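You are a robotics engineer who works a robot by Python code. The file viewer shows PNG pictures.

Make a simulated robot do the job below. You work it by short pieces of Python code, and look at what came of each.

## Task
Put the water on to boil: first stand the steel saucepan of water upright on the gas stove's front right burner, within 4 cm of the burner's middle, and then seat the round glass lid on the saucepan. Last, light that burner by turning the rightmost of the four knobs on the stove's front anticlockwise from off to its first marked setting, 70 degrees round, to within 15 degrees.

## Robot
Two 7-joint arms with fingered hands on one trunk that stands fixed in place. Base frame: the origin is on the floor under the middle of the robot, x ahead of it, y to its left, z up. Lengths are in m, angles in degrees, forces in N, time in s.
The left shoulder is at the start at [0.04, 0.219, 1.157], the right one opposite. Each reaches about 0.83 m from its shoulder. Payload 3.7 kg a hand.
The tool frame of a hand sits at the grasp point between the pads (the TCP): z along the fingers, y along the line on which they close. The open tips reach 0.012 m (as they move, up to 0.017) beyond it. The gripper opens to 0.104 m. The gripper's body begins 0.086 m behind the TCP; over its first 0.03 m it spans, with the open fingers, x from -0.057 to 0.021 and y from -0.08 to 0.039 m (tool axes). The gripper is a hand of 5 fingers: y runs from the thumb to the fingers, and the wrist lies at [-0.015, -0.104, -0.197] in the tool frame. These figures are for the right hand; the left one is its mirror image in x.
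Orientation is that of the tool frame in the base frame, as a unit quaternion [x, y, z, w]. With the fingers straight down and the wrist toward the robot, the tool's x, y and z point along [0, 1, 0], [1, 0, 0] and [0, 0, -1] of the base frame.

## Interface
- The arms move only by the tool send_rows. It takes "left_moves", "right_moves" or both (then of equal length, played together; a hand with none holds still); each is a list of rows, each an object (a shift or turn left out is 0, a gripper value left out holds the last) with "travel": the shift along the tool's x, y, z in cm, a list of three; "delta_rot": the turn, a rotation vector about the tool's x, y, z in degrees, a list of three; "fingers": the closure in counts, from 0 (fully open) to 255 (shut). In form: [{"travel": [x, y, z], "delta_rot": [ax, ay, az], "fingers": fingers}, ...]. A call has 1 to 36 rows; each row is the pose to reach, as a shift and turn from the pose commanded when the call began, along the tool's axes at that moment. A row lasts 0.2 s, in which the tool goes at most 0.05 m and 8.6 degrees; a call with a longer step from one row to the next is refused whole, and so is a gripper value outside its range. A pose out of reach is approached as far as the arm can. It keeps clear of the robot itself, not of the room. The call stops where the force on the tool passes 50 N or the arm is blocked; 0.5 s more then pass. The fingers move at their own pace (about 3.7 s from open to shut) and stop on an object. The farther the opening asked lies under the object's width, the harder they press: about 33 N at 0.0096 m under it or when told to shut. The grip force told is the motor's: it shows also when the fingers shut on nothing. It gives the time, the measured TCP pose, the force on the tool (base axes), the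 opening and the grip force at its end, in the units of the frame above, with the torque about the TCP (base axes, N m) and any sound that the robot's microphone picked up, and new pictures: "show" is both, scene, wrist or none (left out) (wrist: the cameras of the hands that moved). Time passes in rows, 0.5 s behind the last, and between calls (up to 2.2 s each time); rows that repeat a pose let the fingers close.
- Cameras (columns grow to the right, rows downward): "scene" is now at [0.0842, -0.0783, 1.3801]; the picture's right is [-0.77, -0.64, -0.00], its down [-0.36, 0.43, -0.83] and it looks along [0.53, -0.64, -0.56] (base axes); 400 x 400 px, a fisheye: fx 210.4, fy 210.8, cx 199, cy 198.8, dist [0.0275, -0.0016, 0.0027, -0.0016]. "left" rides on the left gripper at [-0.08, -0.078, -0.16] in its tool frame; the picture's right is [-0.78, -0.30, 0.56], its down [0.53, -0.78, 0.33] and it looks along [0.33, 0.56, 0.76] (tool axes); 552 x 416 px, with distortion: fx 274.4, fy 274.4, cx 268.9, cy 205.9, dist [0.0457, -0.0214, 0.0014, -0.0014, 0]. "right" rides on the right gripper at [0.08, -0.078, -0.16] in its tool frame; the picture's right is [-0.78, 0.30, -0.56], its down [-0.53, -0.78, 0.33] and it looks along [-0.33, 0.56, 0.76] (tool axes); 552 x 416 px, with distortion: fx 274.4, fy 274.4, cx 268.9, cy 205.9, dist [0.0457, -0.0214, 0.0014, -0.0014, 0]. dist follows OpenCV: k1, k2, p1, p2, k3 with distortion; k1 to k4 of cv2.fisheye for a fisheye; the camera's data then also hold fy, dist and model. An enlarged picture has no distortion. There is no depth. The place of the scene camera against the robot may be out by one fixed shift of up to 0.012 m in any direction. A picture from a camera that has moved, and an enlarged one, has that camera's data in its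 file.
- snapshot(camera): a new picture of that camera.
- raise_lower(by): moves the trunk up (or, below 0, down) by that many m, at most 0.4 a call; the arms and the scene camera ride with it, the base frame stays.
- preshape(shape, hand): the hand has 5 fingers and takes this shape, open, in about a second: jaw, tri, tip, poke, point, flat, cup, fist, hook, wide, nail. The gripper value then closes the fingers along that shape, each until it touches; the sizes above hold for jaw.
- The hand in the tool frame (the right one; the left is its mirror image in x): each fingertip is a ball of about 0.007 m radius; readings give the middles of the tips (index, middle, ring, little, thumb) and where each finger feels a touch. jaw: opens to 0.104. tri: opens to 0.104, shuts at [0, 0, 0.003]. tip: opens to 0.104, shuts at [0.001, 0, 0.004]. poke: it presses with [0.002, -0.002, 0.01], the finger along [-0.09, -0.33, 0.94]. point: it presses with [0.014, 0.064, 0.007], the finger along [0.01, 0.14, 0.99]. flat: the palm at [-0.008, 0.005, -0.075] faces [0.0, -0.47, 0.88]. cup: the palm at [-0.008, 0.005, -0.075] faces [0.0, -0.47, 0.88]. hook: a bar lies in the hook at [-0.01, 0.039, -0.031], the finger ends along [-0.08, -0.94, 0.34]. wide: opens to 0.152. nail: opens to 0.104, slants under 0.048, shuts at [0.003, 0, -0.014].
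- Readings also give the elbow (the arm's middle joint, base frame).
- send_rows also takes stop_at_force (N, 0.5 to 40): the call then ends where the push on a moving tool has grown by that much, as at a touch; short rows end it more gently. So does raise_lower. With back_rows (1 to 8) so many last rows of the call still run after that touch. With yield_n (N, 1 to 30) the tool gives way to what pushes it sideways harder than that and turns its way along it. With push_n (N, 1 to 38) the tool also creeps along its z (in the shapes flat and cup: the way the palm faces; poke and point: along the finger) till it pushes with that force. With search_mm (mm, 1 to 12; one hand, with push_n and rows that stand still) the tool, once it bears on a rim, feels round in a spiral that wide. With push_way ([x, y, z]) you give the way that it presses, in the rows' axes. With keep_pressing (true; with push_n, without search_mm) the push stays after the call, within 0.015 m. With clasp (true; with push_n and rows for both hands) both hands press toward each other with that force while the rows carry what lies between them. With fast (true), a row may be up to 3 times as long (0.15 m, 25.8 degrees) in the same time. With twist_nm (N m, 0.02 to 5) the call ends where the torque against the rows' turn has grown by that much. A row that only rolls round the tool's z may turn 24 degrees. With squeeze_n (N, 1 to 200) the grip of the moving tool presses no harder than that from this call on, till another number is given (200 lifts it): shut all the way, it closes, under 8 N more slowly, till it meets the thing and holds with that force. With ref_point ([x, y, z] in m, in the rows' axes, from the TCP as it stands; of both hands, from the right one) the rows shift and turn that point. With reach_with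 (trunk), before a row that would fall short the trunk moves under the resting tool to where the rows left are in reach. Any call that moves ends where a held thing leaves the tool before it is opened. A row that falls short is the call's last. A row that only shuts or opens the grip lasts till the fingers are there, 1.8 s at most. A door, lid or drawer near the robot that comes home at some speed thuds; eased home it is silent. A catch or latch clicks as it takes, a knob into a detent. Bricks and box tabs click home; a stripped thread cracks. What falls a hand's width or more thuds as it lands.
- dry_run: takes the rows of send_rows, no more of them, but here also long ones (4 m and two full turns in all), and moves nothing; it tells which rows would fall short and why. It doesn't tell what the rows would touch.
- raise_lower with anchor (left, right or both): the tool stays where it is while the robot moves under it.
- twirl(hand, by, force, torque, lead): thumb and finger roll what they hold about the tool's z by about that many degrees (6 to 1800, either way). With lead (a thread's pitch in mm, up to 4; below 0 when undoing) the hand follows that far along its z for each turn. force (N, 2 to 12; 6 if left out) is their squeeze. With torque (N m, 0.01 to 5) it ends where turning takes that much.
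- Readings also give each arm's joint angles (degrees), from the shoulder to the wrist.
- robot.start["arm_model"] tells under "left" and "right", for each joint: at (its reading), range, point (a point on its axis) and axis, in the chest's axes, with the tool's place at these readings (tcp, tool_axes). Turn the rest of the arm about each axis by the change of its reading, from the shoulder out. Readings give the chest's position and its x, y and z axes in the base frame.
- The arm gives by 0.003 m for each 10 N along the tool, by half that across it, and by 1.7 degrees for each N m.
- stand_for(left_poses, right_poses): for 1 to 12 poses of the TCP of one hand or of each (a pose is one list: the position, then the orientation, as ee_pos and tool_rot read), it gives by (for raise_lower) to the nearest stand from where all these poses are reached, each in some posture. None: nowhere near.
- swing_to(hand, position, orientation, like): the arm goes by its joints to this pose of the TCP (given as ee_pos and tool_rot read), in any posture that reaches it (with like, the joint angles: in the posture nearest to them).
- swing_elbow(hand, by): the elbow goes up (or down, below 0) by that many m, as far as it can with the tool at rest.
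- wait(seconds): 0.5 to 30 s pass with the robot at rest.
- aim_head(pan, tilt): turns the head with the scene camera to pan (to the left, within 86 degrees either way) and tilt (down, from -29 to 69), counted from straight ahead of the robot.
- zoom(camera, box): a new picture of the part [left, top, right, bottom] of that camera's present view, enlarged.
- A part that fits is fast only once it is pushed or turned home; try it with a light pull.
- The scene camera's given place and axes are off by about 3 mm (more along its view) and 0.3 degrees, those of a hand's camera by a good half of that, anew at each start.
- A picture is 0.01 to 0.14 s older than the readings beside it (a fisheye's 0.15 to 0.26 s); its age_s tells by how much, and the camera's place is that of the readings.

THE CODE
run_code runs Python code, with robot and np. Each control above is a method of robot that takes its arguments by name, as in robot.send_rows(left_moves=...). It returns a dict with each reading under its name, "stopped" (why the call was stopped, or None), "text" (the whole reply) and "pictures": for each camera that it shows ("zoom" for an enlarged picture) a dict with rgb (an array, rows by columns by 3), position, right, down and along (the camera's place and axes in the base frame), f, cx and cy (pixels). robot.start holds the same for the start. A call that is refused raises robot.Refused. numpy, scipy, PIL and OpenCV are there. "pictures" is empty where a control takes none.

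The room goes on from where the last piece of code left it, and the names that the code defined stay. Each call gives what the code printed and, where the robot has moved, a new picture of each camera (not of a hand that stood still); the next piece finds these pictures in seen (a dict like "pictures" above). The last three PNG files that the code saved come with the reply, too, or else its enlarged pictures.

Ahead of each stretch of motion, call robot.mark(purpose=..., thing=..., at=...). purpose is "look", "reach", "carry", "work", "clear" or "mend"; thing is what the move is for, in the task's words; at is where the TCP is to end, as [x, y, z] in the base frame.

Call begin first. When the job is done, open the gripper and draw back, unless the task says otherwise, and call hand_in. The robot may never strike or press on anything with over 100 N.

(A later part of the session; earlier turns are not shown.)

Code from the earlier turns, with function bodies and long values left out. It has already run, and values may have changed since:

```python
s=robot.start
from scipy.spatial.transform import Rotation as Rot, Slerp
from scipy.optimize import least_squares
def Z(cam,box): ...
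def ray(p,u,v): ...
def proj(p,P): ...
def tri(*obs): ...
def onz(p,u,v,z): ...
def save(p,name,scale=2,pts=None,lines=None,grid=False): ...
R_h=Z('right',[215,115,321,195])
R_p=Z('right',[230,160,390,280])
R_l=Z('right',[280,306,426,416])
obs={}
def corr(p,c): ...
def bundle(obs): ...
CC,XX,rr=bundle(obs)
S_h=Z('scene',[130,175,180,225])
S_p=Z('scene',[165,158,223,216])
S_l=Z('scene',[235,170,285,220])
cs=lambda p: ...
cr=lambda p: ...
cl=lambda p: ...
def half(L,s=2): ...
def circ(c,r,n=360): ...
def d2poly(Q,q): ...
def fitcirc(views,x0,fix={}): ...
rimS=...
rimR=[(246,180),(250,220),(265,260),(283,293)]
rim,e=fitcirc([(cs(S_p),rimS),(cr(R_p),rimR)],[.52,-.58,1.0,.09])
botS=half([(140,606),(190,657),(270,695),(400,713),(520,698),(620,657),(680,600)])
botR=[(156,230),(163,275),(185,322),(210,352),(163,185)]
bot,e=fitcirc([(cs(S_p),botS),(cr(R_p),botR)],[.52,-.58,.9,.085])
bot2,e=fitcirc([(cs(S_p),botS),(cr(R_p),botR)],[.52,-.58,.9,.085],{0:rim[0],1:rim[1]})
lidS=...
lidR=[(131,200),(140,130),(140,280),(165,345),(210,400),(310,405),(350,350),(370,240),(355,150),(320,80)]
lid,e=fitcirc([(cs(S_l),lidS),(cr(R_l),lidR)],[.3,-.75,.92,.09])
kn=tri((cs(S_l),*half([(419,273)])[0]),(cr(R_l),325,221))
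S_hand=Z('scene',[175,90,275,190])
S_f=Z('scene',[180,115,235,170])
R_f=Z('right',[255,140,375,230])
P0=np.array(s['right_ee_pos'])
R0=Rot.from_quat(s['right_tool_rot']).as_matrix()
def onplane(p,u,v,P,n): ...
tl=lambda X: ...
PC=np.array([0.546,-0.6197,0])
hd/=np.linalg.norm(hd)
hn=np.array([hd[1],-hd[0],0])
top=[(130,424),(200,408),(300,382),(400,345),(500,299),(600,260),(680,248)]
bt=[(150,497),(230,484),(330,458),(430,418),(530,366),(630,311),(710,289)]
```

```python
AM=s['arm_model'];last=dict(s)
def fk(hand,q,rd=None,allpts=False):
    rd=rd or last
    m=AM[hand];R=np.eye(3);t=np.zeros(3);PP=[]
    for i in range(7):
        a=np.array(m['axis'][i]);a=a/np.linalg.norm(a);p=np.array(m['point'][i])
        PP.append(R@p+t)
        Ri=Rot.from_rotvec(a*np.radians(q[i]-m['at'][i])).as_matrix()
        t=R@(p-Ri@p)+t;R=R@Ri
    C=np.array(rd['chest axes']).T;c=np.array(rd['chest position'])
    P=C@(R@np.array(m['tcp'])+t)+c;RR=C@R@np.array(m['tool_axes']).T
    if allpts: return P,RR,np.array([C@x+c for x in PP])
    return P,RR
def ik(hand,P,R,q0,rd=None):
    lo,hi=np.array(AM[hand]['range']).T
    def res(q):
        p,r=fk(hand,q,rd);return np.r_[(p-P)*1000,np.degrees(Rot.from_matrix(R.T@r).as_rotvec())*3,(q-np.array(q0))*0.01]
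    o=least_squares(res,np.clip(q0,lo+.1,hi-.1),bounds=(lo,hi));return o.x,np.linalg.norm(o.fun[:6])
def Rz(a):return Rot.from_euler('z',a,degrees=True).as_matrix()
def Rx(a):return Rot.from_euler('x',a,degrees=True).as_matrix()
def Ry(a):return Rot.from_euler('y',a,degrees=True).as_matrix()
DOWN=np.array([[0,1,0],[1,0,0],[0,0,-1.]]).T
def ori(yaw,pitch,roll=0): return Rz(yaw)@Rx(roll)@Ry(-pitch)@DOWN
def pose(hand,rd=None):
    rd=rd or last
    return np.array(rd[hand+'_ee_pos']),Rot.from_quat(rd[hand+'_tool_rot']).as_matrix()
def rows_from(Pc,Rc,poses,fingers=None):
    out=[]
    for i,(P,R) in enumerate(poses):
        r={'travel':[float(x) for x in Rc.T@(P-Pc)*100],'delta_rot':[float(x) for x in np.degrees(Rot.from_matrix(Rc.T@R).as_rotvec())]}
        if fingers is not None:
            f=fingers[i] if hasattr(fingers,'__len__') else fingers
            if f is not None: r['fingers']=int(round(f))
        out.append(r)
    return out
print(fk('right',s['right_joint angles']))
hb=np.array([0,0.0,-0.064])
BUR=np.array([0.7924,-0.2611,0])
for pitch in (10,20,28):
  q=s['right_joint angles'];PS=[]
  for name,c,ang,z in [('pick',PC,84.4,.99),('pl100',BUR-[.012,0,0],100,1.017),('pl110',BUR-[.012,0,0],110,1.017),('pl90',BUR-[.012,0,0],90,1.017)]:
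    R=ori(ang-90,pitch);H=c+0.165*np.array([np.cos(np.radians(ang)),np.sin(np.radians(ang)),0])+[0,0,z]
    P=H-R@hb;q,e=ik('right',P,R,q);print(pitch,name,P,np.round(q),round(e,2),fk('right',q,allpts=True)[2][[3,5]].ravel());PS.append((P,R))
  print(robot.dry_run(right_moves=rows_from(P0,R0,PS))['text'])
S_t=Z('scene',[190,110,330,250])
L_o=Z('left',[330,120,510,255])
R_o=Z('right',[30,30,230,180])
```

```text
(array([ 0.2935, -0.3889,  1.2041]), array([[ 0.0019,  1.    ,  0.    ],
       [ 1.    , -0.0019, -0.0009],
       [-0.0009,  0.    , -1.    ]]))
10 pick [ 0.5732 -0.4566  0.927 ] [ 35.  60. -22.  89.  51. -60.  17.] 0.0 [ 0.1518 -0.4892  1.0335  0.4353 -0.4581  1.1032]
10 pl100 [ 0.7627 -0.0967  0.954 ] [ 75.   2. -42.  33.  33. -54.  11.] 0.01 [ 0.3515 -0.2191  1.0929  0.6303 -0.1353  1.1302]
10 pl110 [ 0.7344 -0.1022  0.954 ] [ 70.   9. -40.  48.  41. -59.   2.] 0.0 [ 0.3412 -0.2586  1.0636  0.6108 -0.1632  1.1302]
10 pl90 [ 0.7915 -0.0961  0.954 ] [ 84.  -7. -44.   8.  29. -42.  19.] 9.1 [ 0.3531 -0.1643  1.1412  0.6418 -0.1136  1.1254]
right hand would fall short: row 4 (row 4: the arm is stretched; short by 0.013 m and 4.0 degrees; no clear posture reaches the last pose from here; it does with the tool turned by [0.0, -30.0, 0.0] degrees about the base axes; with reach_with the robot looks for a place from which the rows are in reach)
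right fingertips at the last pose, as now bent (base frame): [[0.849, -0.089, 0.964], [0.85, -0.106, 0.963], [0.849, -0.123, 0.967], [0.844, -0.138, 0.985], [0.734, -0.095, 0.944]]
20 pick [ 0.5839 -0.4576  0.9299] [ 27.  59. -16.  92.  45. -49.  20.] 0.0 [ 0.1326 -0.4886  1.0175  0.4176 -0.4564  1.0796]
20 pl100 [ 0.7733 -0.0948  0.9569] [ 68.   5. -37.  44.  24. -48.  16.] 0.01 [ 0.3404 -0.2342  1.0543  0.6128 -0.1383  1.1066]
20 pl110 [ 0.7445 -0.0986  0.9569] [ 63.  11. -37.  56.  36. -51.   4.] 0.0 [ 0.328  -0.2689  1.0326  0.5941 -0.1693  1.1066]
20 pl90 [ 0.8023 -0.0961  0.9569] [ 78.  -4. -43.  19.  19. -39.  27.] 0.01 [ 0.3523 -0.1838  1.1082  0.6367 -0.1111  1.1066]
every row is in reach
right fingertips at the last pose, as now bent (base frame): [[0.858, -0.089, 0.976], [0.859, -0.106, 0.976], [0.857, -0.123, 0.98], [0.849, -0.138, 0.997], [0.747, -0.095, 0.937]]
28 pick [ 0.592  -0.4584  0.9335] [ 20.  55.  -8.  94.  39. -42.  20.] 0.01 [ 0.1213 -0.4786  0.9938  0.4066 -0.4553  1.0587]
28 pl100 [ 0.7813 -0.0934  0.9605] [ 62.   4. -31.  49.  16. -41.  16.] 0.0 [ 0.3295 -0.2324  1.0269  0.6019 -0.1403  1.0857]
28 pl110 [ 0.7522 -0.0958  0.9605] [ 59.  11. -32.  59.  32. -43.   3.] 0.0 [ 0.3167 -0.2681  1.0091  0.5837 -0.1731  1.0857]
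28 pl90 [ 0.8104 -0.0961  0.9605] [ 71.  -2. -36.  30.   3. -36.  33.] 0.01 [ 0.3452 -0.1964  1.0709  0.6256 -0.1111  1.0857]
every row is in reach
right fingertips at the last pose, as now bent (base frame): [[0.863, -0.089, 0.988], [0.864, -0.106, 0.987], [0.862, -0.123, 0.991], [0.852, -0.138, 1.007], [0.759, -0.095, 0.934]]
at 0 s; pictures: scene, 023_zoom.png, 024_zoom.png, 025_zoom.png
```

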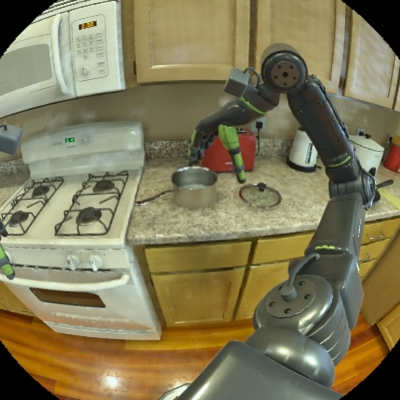

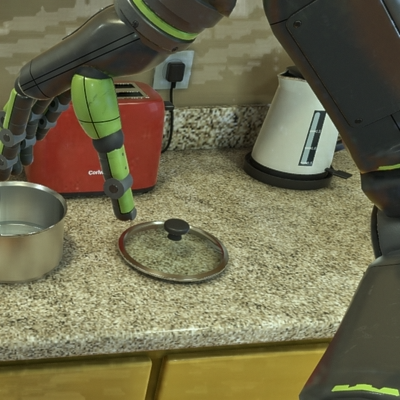

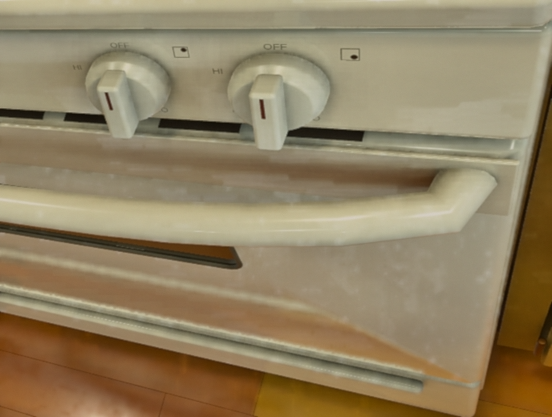

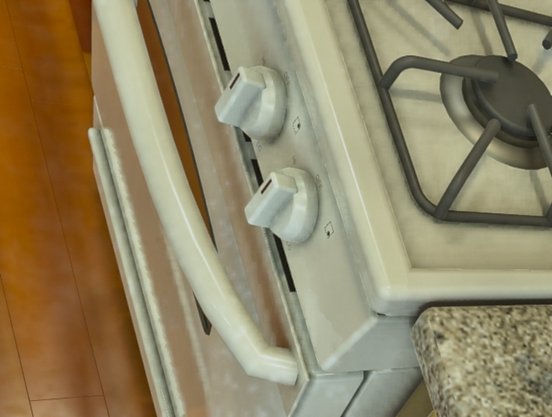

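```python
def show(r,hand='right'):
    global last
    last=dict(last);last.update({k:v for k,v in r.items() if k not in('pictures',)})
    other='left' if hand=='right' else 'right'
    print('\n'.join(l for l in r['text'].split('\n') if not l.startswith(other+'_')))
    return r
print('toaster',onz(cs(S_t),150,192,.907),onz(cs(S_t),65,199,.907),'kettle',onz(cs(S_t),290,190,.907))
print('oven handle bend',tri((cl(L_o),445,213),(cr(R_o),257,362)))
print('counter edge',onz(cs(S_t),10,340,.907),onz(cs(S_t),330,322,.907))
robot.mark(purpose='reach',thing='steel saucepan of water',at=[0.584,-0.458,0.93])
r=show(robot.preshape(shape='hook',hand='right'))
S_hand2=Z('scene',[160,85,260,185])
save(S_hand2,'a.png',2)
```

```text
toaster [ 0.4734 -0.9811  0.907 ] [ 0.593  -0.8424  0.907 ] kettle [ 0.2492 -1.1769  0.907 ]
oven handle bend (array([ 0.5398, -0.2186,  0.758 ]), [0.0009, 0.0009])
counter edge [ 0.4119 -0.4585  0.907 ] [ 0.0835 -0.7756  0.907 ]
time_s: 1.6
right_ee_pos: [0.2936, -0.3911, 1.2015]
right_tool_rot: [0.707, 0.707, 0.0, -0.001]
right_contact_force: [-0.7, 0.2, -1.0]
right_wrist_torque: [-0.01, -0.03, -0.01]
right_finger_gap: 0.04
right_grasp_force: 0.0
right_shape: hook
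right_fingertips: [[0.0079, 0.034, -0.0165], [-0.0106, 0.038, -0.0086], [-0.0285, 0.034, -0.0135], [-0.0472, 0.0255, -0.0283], [0.0507, 0.0492, -0.0431]]
right_joint angles: [49.3, 94.1, 6.6, 120.2, 103.3, -104.3, 31.7]
right_elbow: [0.0336, -0.5323, 1.1907]
trunk travel left (down, up): [-0.394, 0.077]
chest position: [0.0015, -0.002, 1.1578]
chest axes: [[1.0, 0.0, -0.001], [0.0, 1.0, 0.0018], [0.001, -0.0018, 1.0]]
head pan, tilt: [-50.3, 34.1]
at 2 s; pictures: scene, right, a.png
```

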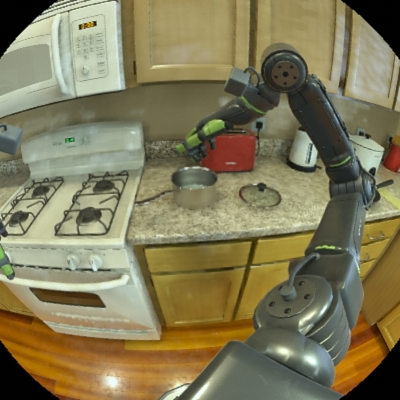

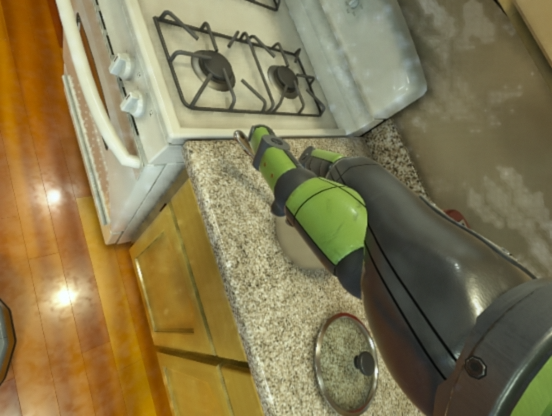

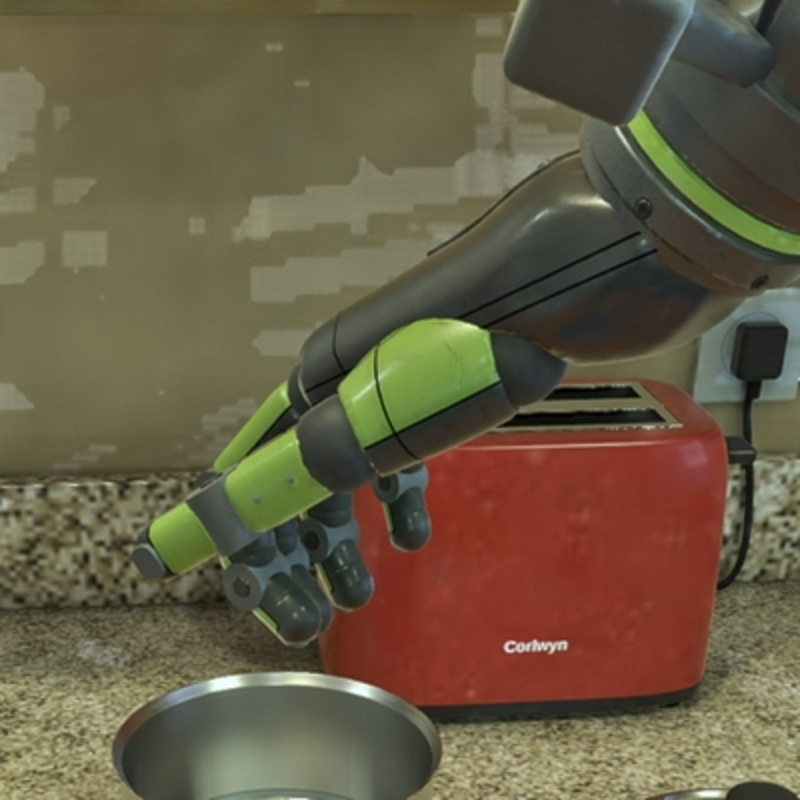

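```python
P0,R0=pose('right')
R_f2=Z('right',[220,110,460,290])
S_f2=Z('scene',[172,108,238,174]);save(S_f2,'a.png',2);save(R_f2,'b.png',1.5)
```

```text
at 2 s; pictures: a.png, b.png
```

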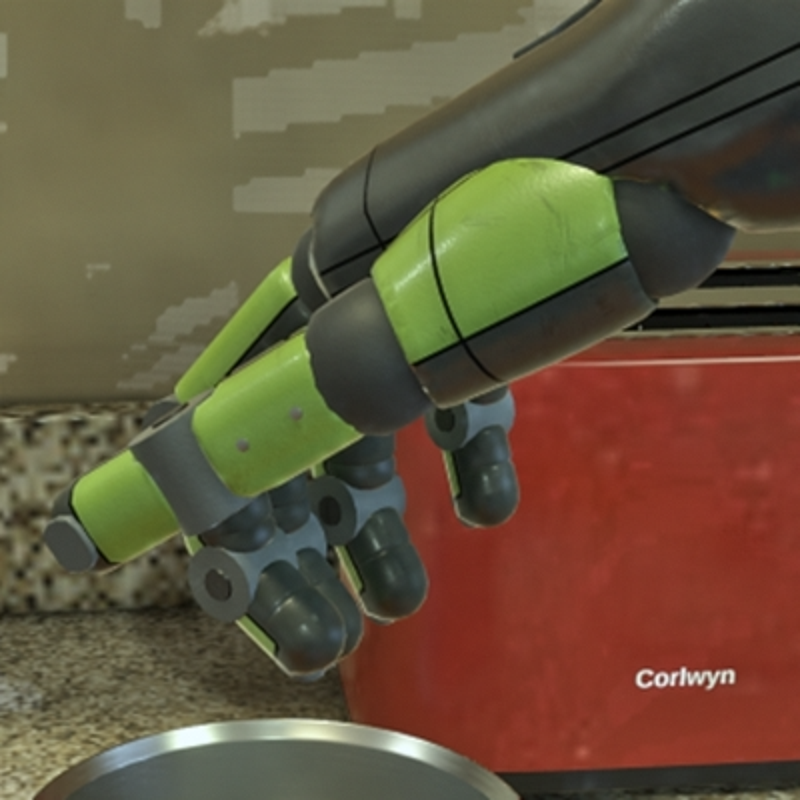

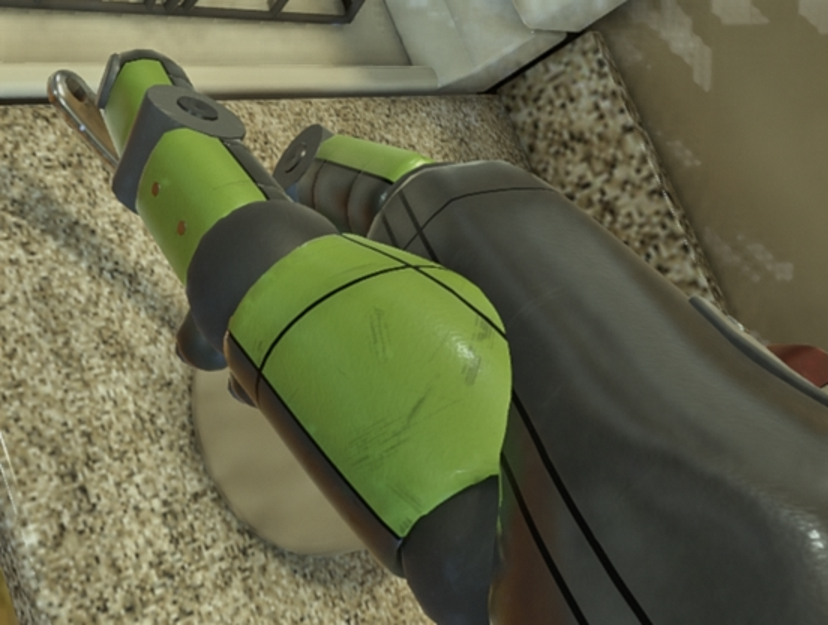

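```python
Nn=np.array([0,-.47,.883]);Hh=np.array([0,.883,.47]);palm=np.array([-.008,.005,-.075])
def hp(X): return np.array([X[0],(X-palm)@Hh,(X-palm)@Nn])
for n,a,b in [('dot1',(243,445),(155,188)),('dot2',(296,414),(181,228)),('cross',(464,341),(260,371)),('ball',(372,362),(272,280)),('basecorner',(628,258),(402,538)),('IP',(190,465),(178,160))]:
    X,e=tri((cs(S_f2),*half([a])[0]),(cr(R_f2),*half([b],1.5)[0]));print(n,tl(X),hp(tl(X)),e)
    if n=='ball': print('ball r',75/2/S_f2['f']*((X-S_f2['position'])@S_f2['along']))
for t in last['right_fingertips']: print(hp(np.array(t)))
for n,q,x in [('thenar low',(520,380),.026),('thenar low2',(440,408),.03),('thenar low3',(650,308),.02),('heel',(780,228),.0),('DIP',(220,583),.014)]:
    X=tl(onplane(cs(S_f2),*half([q])[0],P0+R0[:,0]*x,R0[:,0]));print(n,X,hp(X))
X=tl(onplane(cr(R_f2),*half([(296,160)],1.5)[0],P0+R0[:,0]*.014,R0[:,0]));print('PIP',X,hp(X))
print('mcp',hp(np.array([0,.027,-.078])),'bar',hp(np.array([-.01,.039,-.031])))
```

```text
dot1 [ 0.0455  0.0181 -0.0608] [0.0455 0.0183 0.0063] [0.0018, 0.0018]
dot2 [ 0.0415  0.0104 -0.0662] [0.0415 0.0089 0.0053] [0.0021, 0.0021]
cross [ 0.0307 -0.0126 -0.0794] [ 0.0307 -0.0176  0.0044] [0.0019, 0.0019]
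ball [ 0.0285  0.0068 -0.072 ] [0.0285 0.003  0.0018] [0.0015, 0.0015]
ball r 0.011451359843924244
basecorner [ 0.016  -0.0299 -0.0916] [ 0.016  -0.0386  0.0018] [0.0015, 0.0015]
IP [ 0.0411  0.0334 -0.053 ] [0.0411 0.0354 0.006 ] [0.0018, 0.0018]
[0.0079 0.0531 0.038 ]
[-0.0106  0.0603  0.0431]
[-0.0285  0.0545  0.0407]
[-0.0472  0.0401  0.0316]
[0.0507 0.054  0.0074]
thenar low [ 0.026  -0.0174 -0.0742] [ 0.026  -0.0194  0.0112]
thenar low2 [ 0.03   -0.0058 -0.0687] [ 0.03   -0.0066  0.0107]
thenar low3 [ 0.02   -0.035  -0.0866] [ 0.02   -0.0408  0.0086]
heel [ 0.     -0.0433 -0.095 ] [ 0.     -0.0521  0.0051]
DIP [ 0.014   0.0543 -0.0203] [0.014  0.0692 0.0251]
PIP [ 0.014   0.063  -0.0413] [0.014  0.067  0.0025]
mcp [ 0.     0.018 -0.013] bar [-0.01    0.0507  0.0229]
at 2 s; pictures: none, as the robot has not moved
```

```python
CMD={'right':pose('right'),'left':pose('left')}
def unit(v): v=np.array(v,float);return v/np.linalg.norm(v)
def hand2tool(x,h,n): return np.array([x,palm[1],palm[2]])+h*Hh+n*Nn
def bez(ctrl,t):
    c=[np.array(x,float) for x in ctrl]
    while len(c)>1:c=[a*(1-t)+b*t for a,b in zip(c[:-1],c[1:])]
    return c[0]
def ease(t): return 0.5-0.5*np.cos(np.pi*t)
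def path(hand,ctrl,R1,n,rot_span=(0,1)):
    Pc,Rc=CMD[hand];C=[Pc]+list(ctrl)
    tt=np.linspace(0,1,400);X=np.array([bez(C,t) for t in tt]);L=np.r_[0,np.cumsum(np.linalg.norm(np.diff(X,axis=0),axis=1))]
    L=L/L[-1] if L[-1]>1e-9 else tt
    sl=Slerp([0,1],Rot.from_matrix([Rc,R1]));out=[]
    for i in range(1,n+1):
        u=ease(i/n);t=np.interp(u,L,tt)
        w=np.clip((u-rot_span[0])/(rot_span[1]-rot_span[0]),0,1)
        out.append((bez(C,t),sl(w).as_matrix()))
    return out
def go(hand,poses,fingers=None,dry=False,**kw):
    rows=rows_from(*CMD[hand],poses,fingers)
    if dry: print(robot.dry_run(**{hand+'_moves':rows})['text']);return
    r=robot.send_rows(**{hand+'_moves':rows},**kw);show(r,hand)
    CMD[hand]=pose(hand) if (r['stopped'] or 'yield_n' in kw or 'push_n' in kw) else poses[-1]
    P,R=pose(hand);print('err mm',(P-poses[-1][0])*1000,'deg',np.degrees(Rot.from_matrix(R@poses[-1][1].T).as_rotvec()))
    return r
a_t=hand2tool(.008,.012,.019);b_t=hand2tool(-.047,.001,.0125)
d_t=unit(a_t-b_t);g_t=a_t-d_t*a_t[0]/d_t[0]
dn_t=np.array([0,-np.sin(np.radians(21)),np.cos(np.radians(21))]);dn_t=unit(dn_t-d_t*(dn_t@d_t))
def frame(a,b): return np.array([a,b,np.cross(a,b)]).T
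Rg=frame(hd,np.array([0,0,-1.]))@frame(d_t,dn_t).T
Hg=PC+0.165*hd+[0,0,0.9898];Pg=Hg-Rg@g_t
print(g_t,Pg,Rg)
print('thumb tip',Pg+Rg@np.array([0.0507,0.0492,-0.0431]),'wrist',Pg+Rg@np.array([-.015,-.104,-.197]))
pre=Pg+[0,0,.045]+hn*.012
ps=path('right',[pre+[-.08,.02,.16],pre+[0,0,.07],pre],Rg,15,(0,.9))
go('right',ps,dry=True)
robot.mark(purpose='reach',thing='steel saucepan of water',at=[float(x) for x in Pg])
r=go('right',ps,fingers=[0]*8+[40]*7)
print([hp(np.array(t)) for t in last['right_fingertips']])
A=Z('scene',[110,140,230,260]);B=Z('right',[120,60,440,300]);save(A,'a.png',2);save(B,'b.png',1.5)
```

```text
[ 0.      0.0057 -0.0542] [ 0.5769 -0.4471  0.938 ] [[-0.085   0.9253  0.3696]
 [ 0.9871  0.0276  0.1578]
 [ 0.1358  0.3783 -0.9157]]
thumb tip [ 0.6022 -0.4025  1.003 ] wrist [ 0.4091 -0.4959  1.0771]
every row is in reach
right fingertips at the last pose, as now bent (base frame): [[0.614, -0.441, 1.013], [0.621, -0.458, 1.006], [0.618, -0.477, 1.006], [0.605, -0.498, 1.014], [0.614, -0.403, 1.049]]
time_s: 5.8
right_ee_pos: [0.5878, -0.4478, 0.9859]
right_tool_rot: [0.672, 0.712, 0.189, 0.084]
right_contact_force: [0.9, -0.5, -0.9]
right_wrist_torque: [0.0, 0.01, -0.02]
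right_finger_gap: 0.0335
right_grasp_force: 0.1
right_shape: hook
right_fingertips: [[0.0074, 0.0249, -0.0209], [-0.0098, 0.0282, -0.0152], [-0.0283, 0.022, -0.0196], [-0.0456, 0.0135, -0.0342], [0.049, 0.0483, -0.0418]]
right_joint angles: [-48.9, 110.3, 29.2, 87.6, 111.7, -9.8, 1.6]
right_elbow: [0.1403, -0.5132, 1.2238]
right joints allow a turn about the tool's z of: [0.0, 0.0]
trunk travel left (down, up): [-0.394, 0.077]
chest position: [0.0023, -0.002, 1.1559]
chest axes: [[1.0, 0.0, -0.0019], [0.0, 1.0, 0.0019], [0.0019, -0.0019, 1.0]]
head pan, tilt: [-50.3, 34.1]
err mm [-1.0231  0.4709  2.857 ] deg [-0.076  -0.2039 -0.0893]
[array([0.0074, 0.043 , 0.0384]), array([-0.0098,  0.0486,  0.0419]), array([-0.0283,  0.041 ,  0.0409]), array([-0.0456,  0.0267,  0.032 ]), array([0.049 , 0.0538, 0.009 ])]
at 6 s; pictures: scene, right, a.png, b.png
```

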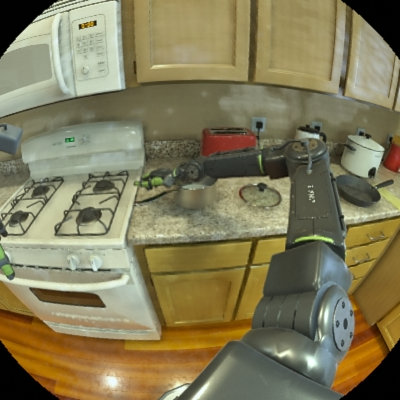

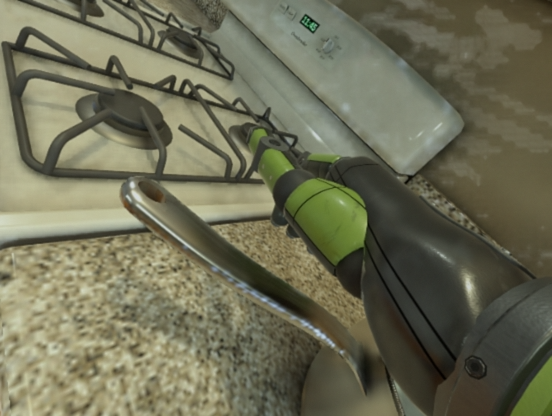

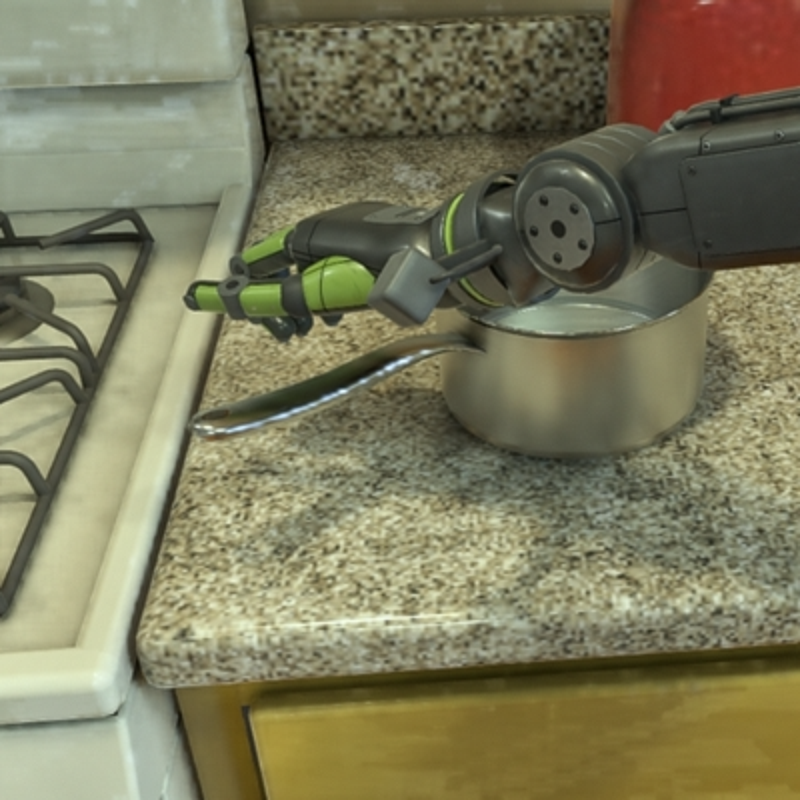

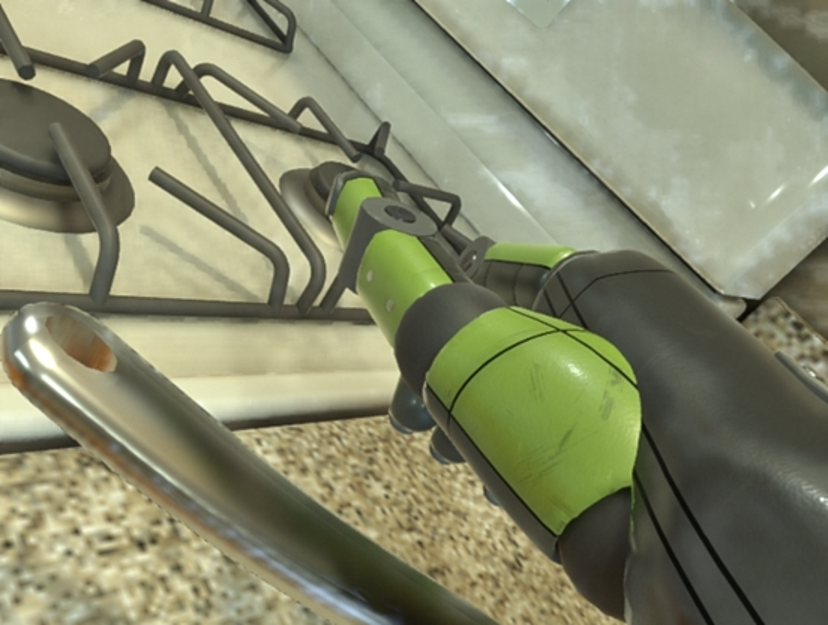

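```python
print('hole end',tri((cs(S_h),*half([(193,431)])[0]),(cr(R_h),156,127),(cr(B),*half([(115,368)],1.5)[0])))
hl=np.array([PC+r_*hd+[0,0,z_] for r_,z_ in [(.088,.978),(.099,.9836),(.124,.9897),(.154,.99),(.183,.99),(.21,.9922),(.236,.9977),(.254,1.0028),(.262,1.004)]])
save(cr(seen['right']),'a.png',2,lines=[hl,circ(rim[:3],rim[3]),circ(bot[:3],bot[3])],pts=np.r_[hl,[XX[k] for k in 'ABCDEFG']])
def pan_pose(c,ang,dz):
    Q=Rz(ang-84.39);return np.array([c[0],c[1],0])+Q@(Pg-PC)+[0,0,dz],Q@Rg
TGT=BUR+[-.013,0,0]
seq=[(Pg,Rg),pan_pose(PC,84.39,.08)]+[pan_pose(PC+(TGT-PC)*t,84.39+(102-84.39)*t,.08) for t in np.linspace(.1,1,10)]+[pan_pose(TGT,102,.026)]
go('right',seq,dry=True)
q=last['right_joint angles']
for P,R in seq:
    q,e=ik('right',P,R,q);print(np.round(q),round(e,2),fk('right',q,allpts=True)[2][3])
```

```text
hole end (array([ 0.5654, -0.3783,  1.0085]), [0.0011, 0.0011, 0.0012])
right hand would fall short: row 10, 11, 12, 13 (row 10: joint 1, 2 at its end (1 is at the shoulder); short by 0.034 m and 1.0 degrees; another posture of the arm reaches the last pose; with reach_with the robot looks for a place from which the rows are in reach)
right fingertips at the last pose, as now bent (base frame): [[0.769, -0.077, 0.995], [0.78, -0.091, 0.988], [0.78, -0.111, 0.988], [0.776, -0.133, 0.996], [0.767, -0.038, 1.028]]
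[-57. 109.  32.  88. 112.  -4.  -1.] 0.0 [ 0.1437 -0.5164  1.2019]
[-42. 107.  29.  90. 106. -17.   6.] 0.0 [ 0.1232 -0.519   1.2219]
[-44. 114.  27.  90. 105. -12.  13.] 0.0 [ 0.1508 -0.5041  1.2444]
[-46. 122.  25.  90. 105.  -7.  19.] 0.0 [ 0.1805 -0.4823  1.2675]
[-47. 131.  22.  89. 107.  -2.  23.] 0.0 [ 0.21   -0.4545  1.2872]
[-53. 133.  30.  87.  86.  -5.  44.] 0.03 [ 0.2308 -0.4428  1.279 ]
[-56. 138.  33.  84.  85.  -5.  47.] 0.0 [ 0.2536 -0.4216  1.2783]
[-60. 143.  37.  79.  91.  -6.  42.] 0.01 [ 0.2747 -0.4009  1.2722]
[-65. 146.  44.  74.  96.  -9.  35.] 0.01 [ 0.2941 -0.3827  1.258 ]
[-66. 147.  47.  76.  74.  -9.  56.] 23.04 [ 0.2972 -0.3795  1.2552]
[-66. 147.  49.  79.  55.  -9.  75.] 52.25 [ 0.2972 -0.3792  1.2556]
[-66. 147.  50.  81.  42.  -9.  86.] 82.73 [ 0.2972 -0.3789  1.2561]
[-66. 147.  44.  84.  11.  -9. 118.] 102.75 [ 0.2971 -0.38    1.2545]
at 6 s; pictures: scene, a.png
```

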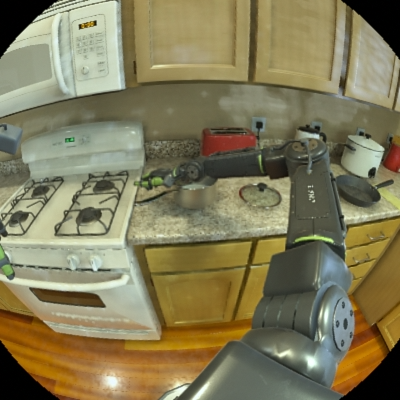

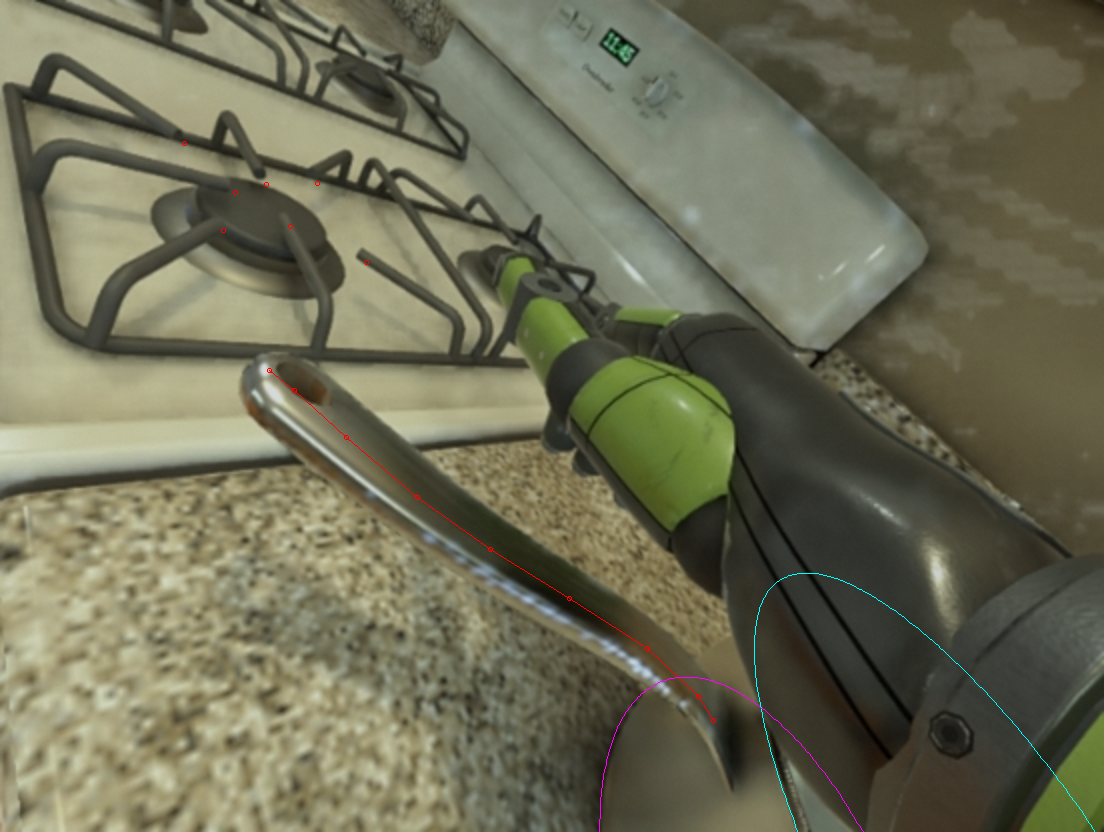

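```python
q0=np.array(last['right_joint angles']);Pn,Rn=pose('right')
HP=np.array([[0.0074,0.0249,-0.0209],[-0.0098,0.0282,-0.0152],[-0.0456,0.0135,-0.0342],[0.049,0.0483,-0.0418],[-.058,0,-.08],[-.058,-.05,-.1],[0.0285,0.0068,-0.072],[-.01,.065,-.03],[.08,-.078,-.16],[-.055,-.08,-.13]])
def clear_pan(X):
    rr=np.linalg.norm((X-PC)[:,:2],axis=1);dp=np.hypot(np.maximum(rr-.091,0),np.maximum(X[:,2]-1.003,0))
    L=np.array([np.interp(np.linspace(0,8,60),range(9),hl[:,i]) for i in range(3)]).T
    dh=np.linalg.norm(X[:,None]-L[None],axis=2).min(1)-.011
    return min(dp.min(),dh.min(),(X[:,2]-.91).min())
print('now',clear_pan(Pn+HP@Rn.T))
for seed in ([70,75,-75,88,90,-35,20],[50,70,-45,88,70,-45,20],[35,62,-25,88,55,-45,20],[25,55,-5,88,40,-50,20],[15,45,10,88,20,-55,20],[10,35,25,88,0,-55,20]):
    q1,e=ik('right',Pn,Rn,seed)
    tr=[fk('right',q0+(q1-q0)*t) for t in np.linspace(0,1,21)]
    print(np.round(q1),round(e,2),'elbow',fk('right',q1,allpts=True)[2][3],'dev',tr[5][0]-tr[0][0],tr[10][0]-tr[0][0],tr[15][0]-tr[0][0],'clear',round(min(clear_pan(P+HP@R.T) for P,R in tr),3))
R_b2=Z('right',[0,20,220,186]);save(R_b2,'a.png',2)
```

```text
now 0.03148864450788326
[ 72.  77. -73.  87.  86. -29.   9.] 0.0 elbow [ 0.1269 -0.5243  1.1338] dev [-0.0461 -0.0954  0.0205] [-0.0685 -0.1167 -0.0013] [-0.0454 -0.0727 -0.0204] clear -0.001
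[ 48.  73. -42.  87.  80. -36.   7.] 0.0 elbow [ 0.1276 -0.5192  1.0975] dev [-0.0406 -0.0841  0.0205] [-0.0621 -0.1081  0.0051] [-0.0448 -0.0742 -0.0128] clear 0.0
[ 35.  66. -20.  87.  73. -45.   4.] 0.0 elbow [ 0.1339 -0.5057  1.0551] dev [-0.0405 -0.0812  0.0205] [-0.0624 -0.1061  0.006 ] [-0.0462 -0.0753 -0.0122] clear 0.0
[ 30.  55.  -4.  87.  65. -56.  -2.] 0.0 elbow [ 0.1498 -0.4787  1.0087] dev [-0.0442 -0.0854  0.0225] [-0.0683 -0.1123  0.0057] [-0.0505 -0.0804 -0.0149] clear 0.0
[ 31.  45.   8.  87.  57. -66.  -8.] 0.0 elbow [ 0.1725 -0.4437  0.9739] dev [-0.0487 -0.0928  0.0266] [-0.0755 -0.1231  0.0067] [-0.0552 -0.0887 -0.0176] clear 0.0
[ 33.  35.  17.  87.  49. -75. -14.] 0.0 elbow [ 0.198  -0.4067  0.9533] dev [-0.0525 -0.1012  0.0327] [-0.0822 -0.1363  0.0102] [-0.0593 -0.0993 -0.0188] clear 0.0
at 6 s; pictures: a.png
```

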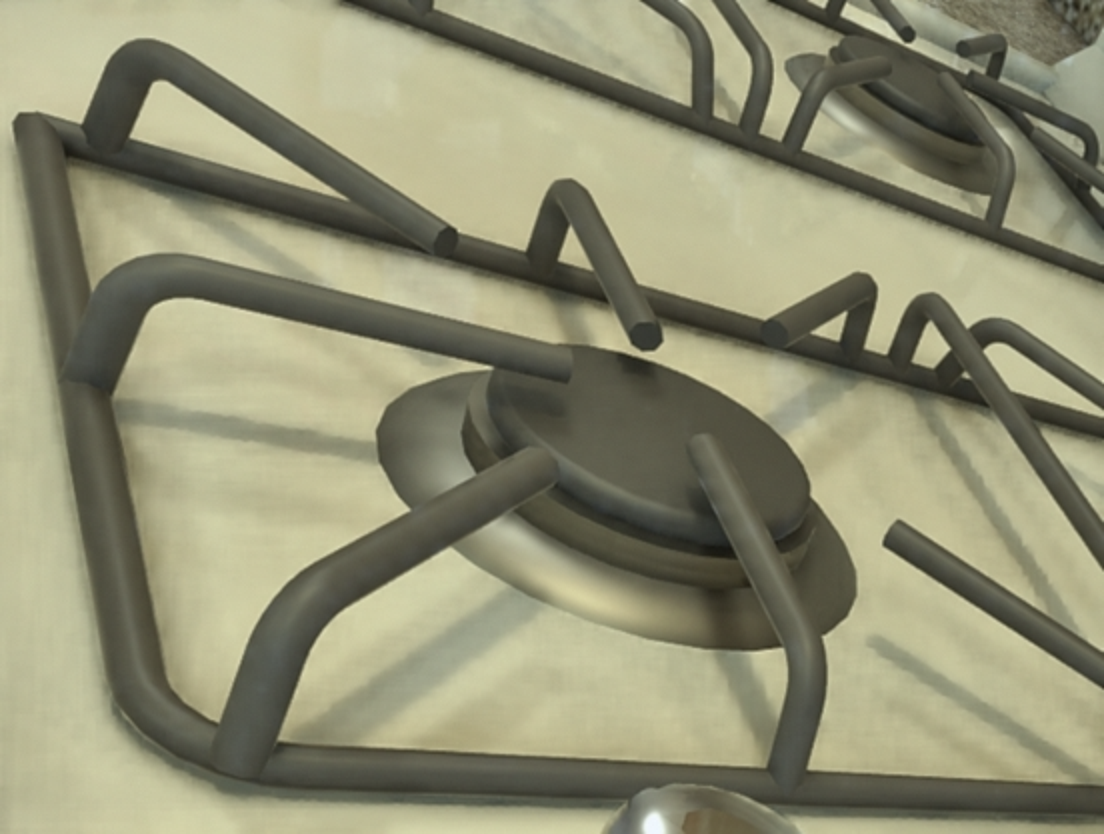

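```python
for k,q in {'A':(445,241),'B':(648,335),'C':(774,333),'D':(893,533),'E':(700,445),'F':(546,464),'G':(566,365)}.items():
    obs[k]=obs[k][:3]+[('r',R_b2,*half([q])[0])]
obs['hole']=[('s',S_h,*half([(193,431)])[0]),('r',R_h,156,127),('r',B,*half([(115,368)],1.5)[0])]
for n,a,b in [('dot1',(243,445),(155,188)),('dot2',(296,414),(181,228)),('cross',(464,341),(260,371))]:
    obs[n]=[('s',S_f2,*half([a])[0]),('r',R_f2,*half([b],1.5)[0])]
CC,XX,rr=bundle(obs)
for c in CC: print(c,CC[c][:3],np.degrees(CC[c][3:]))
for k in XX: print(k,XX[k])
print(np.round(rr,1))
robot.mark(purpose='mend',thing='steel saucepan of water',at=[float(x) for x in pre+[0,0,.07]])
r=go('right',path('right',[pre+[0,0,.07]],Rg,4))
up=pre+[0,0,.07]
q1,e=ik('right',up,Rg,[38,64,-22,88,68,-50,8]);print(q1,e)
q0=np.array(last['right_joint angles'])
print(min(clear_pan(P+HP@R.T) for P,R in [fk('right',q0+(q1-q0)*t) for t in np.linspace(0,1,21)]))
r=show(robot.swing_to(hand='right',position=[float(x) for x in up],orientation=[float(x) for x in Rot.from_matrix(Rg).as_quat()],like=[float(x) for x in q1]))
CMD['right']=(up,Rg)
go('right',seq,dry=True)
```

```text
r [ 0.0001 -0.0012  0.    ] [ 0.1849 -0.0111 -0.1131]
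l [ 0.      0.0009 -0.0022] [0.0441 0.0738 0.0351]
s [ 0.0099 -0.0039  0.0046] [ 0.1067 -0.2364  0.4133]
A [ 0.7881 -0.1978  0.9392]
B [ 0.8003 -0.2416  0.9394]
C [ 0.8423 -0.2548  0.94  ]
D [ 0.7797 -0.319   0.9394]
E [ 0.7653 -0.2751  0.9407]
F [ 0.7245 -0.2625  0.9396]
G [ 0.7669 -0.2415  0.9398]
corner [ 0.7846 -0.1071  0.9111]
cap [ 0.7819 -0.2593  0.9258]
r_top [ 0.6043 -0.1663  0.8756]
r_bot [ 0.6028 -0.1637  0.8584]
r_dot [ 0.5996 -0.2143  0.8693]
r_off [ 0.6272 -0.1887  0.8768]
r_hi [ 0.6462 -0.1621  0.8579]
l_top [ 0.6659 -0.1046  0.8763]
l_bot [ 0.6646 -0.1013  0.8591]
l_dot [ 0.662  -0.1528  0.8736]
l_off [ 0.6889 -0.1267  0.8772]
l_hi [ 0.7081 -0.1002  0.8579]
hole [ 0.5638 -0.377   1.0119]
dot1 [ 0.3105 -0.3452  1.2626]
dot2 [ 0.3029 -0.3493  1.2677]
cross [ 0.281  -0.3609  1.2799]
[ 0.  -0.7  0.   1.  -0.1 -0.6  0.   0.5 -1.2  0.2  0.4  0.2  1.4 -0.6
  0.7  0.4 -0.8  1.4 -0.   0.5 -0.2 -0.  -0.  -0.1  0.  -0.2  0.1 -0.9
  0.1 -0.2  0.2 -0.1 -0.4  0.6 -0.3 -1.   0.1 -0.2  0.4  0.7  0.1  0.2
 -0.7 -0.6  0.4 -0.3 -0.6  1.   0.4  0.2 -1.4  0.2  0.2 -0.3 -0.3  0.5
  0.6 -0.2  0.8  0.8 -0.8 -0.2  0.2 -0.4 -0.7  0.1  0.  -0.2 -0.   1.
  1.1  0.1  0.7 -0.6 -0.2  0.  -0.1 -0.2  0.1  0.1 -0.1 -0.1 -0.2  0.
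  0.5 -0.1  0.3  0.1  0.1  0.4 -0.6 -0.3 -0.  -0.2 -0.1 -0.1  0.6  0.2
  0.1 -0.1  0.1  0.1 -0.1  0.   0.1  0.1  0.1  0.1 -0.3 -0.2 -0.1  0.2
 -0.  -0.1 -0.1 -0.1 -0.3  0.8  0.  -0.1 -1.  -0.8  0.1 -0.3 -0.1  0.
  0.5  0.3  0.1  0.1  0.3 -0.1 -0.7  0.3  0.2 -0.2 -0.1  0.3  0.3 -0.2
  0.1 -0.2 -0.   0.   0.3  0.2 -1.9 -1.8 -0.1  0.5 -0.2  0.5 -0.2 -0.1
 -0.   0.2  0.6  0.3  0.1 -0.4  0.3  0.1  0.  -0.2]
time_s: 7.1
right_ee_pos: [0.5882, -0.4475, 1.0543]
right_tool_rot: [0.672, 0.712, 0.189, 0.083]
right_contact_force: [-0.4, -0.4, -0.5]
right_wrist_torque: [-0.01, -0.02, 0.02]
right_finger_gap: 0.0335
right_grasp_force: 0.1
right_shape: hook
right_fingertips: [[0.0074, 0.0249, -0.0209], [-0.0098, 0.0282, -0.0152], [-0.0283, 0.022, -0.0196], [-0.0456, 0.0135, -0.0342], [0.049, 0.0483, -0.0418]]
right_joint angles: [-38.2, 110.6, 28.9, 87.7, 110.7, -20.0, 4.4]
right_elbow: [0.1294, -0.512, 1.2391]
right joints allow a turn about the tool's z of: [0.0, 0.0]
trunk travel left (down, up): [-0.394, 0.077]
chest position: [0.0023, -0.0021, 1.1559]
chest axes: [[1.0, 0.0, -0.002], [0.0, 1.0, 0.002], [0.002, -0.002, 1.0]]
head pan, tilt: [-50.3, 34.1]
err mm [-0.6231  0.7709  1.257 ] deg [ 0.0009 -0.1224 -0.0678]
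[ 45.2454  65.2822 -19.7854  86.5941  73.2478 -56.0043   4.7502] 0.0008586511240993733
0.052818962090257715
time_s: 10.4
right_ee_pos: [0.5887, -0.4469, 1.0534]
right_tool_rot: [0.672, 0.711, 0.189, 0.081]
right_contact_force: [0.5, -0.4, 0.2]
right_wrist_torque: [-0.01, 0.01, -0.04]
right_finger_gap: 0.0335
right_grasp_force: 0.2
right_shape: hook
right_fingertips: [[0.0074, 0.0249, -0.0209], [-0.0098, 0.0282, -0.0152], [-0.0283, 0.022, -0.0196], [-0.0456, 0.0135, -0.0342], [0.049, 0.0483, -0.0418]]
right_joint angles: [44.1, 64.3, -17.5, 87.5, 71.8, -57.3, 5.4]
right_elbow: [0.1522, -0.5025, 1.0661]
trunk travel left (down, up): [-0.394, 0.077]
chest position: [0.0024, -0.0021, 1.1561]
chest axes: [[1.0, 0.0, -0.002], [0.0, 1.0, 0.002], [0.002, -0.002, 1.0]]
head pan, tilt: [-50.3, 34.1]
every row is in reach
right fingertips at the last pose, as now bent (base frame): [[0.769, -0.078, 0.994], [0.78, -0.092, 0.987], [0.78, -0.111, 0.987], [0.776, -0.134, 0.994], [0.767, -0.039, 1.027]]
at 10 s; pictures: scene, right
```

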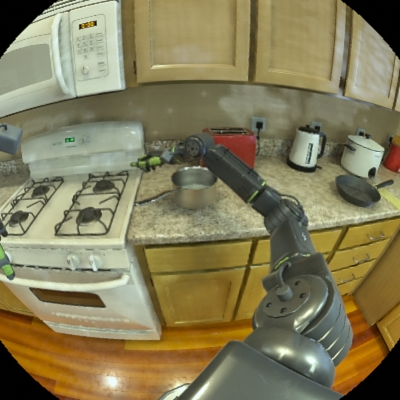

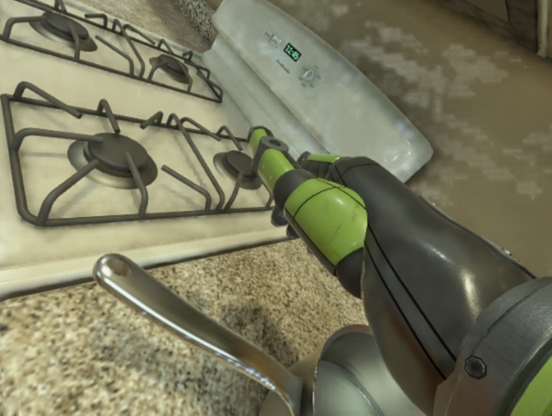

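```python
R_b3=Z('right',[0,70,220,236]);save(R_b3,'a.png',2)
R_h3=Z('right',[80,230,326,416]);save(R_h3,'b.png',2)
R_full3=seen['right']
save(B,'c.png',2)
```

```text
at 10 s; pictures: a.png, b.png, c.png
```

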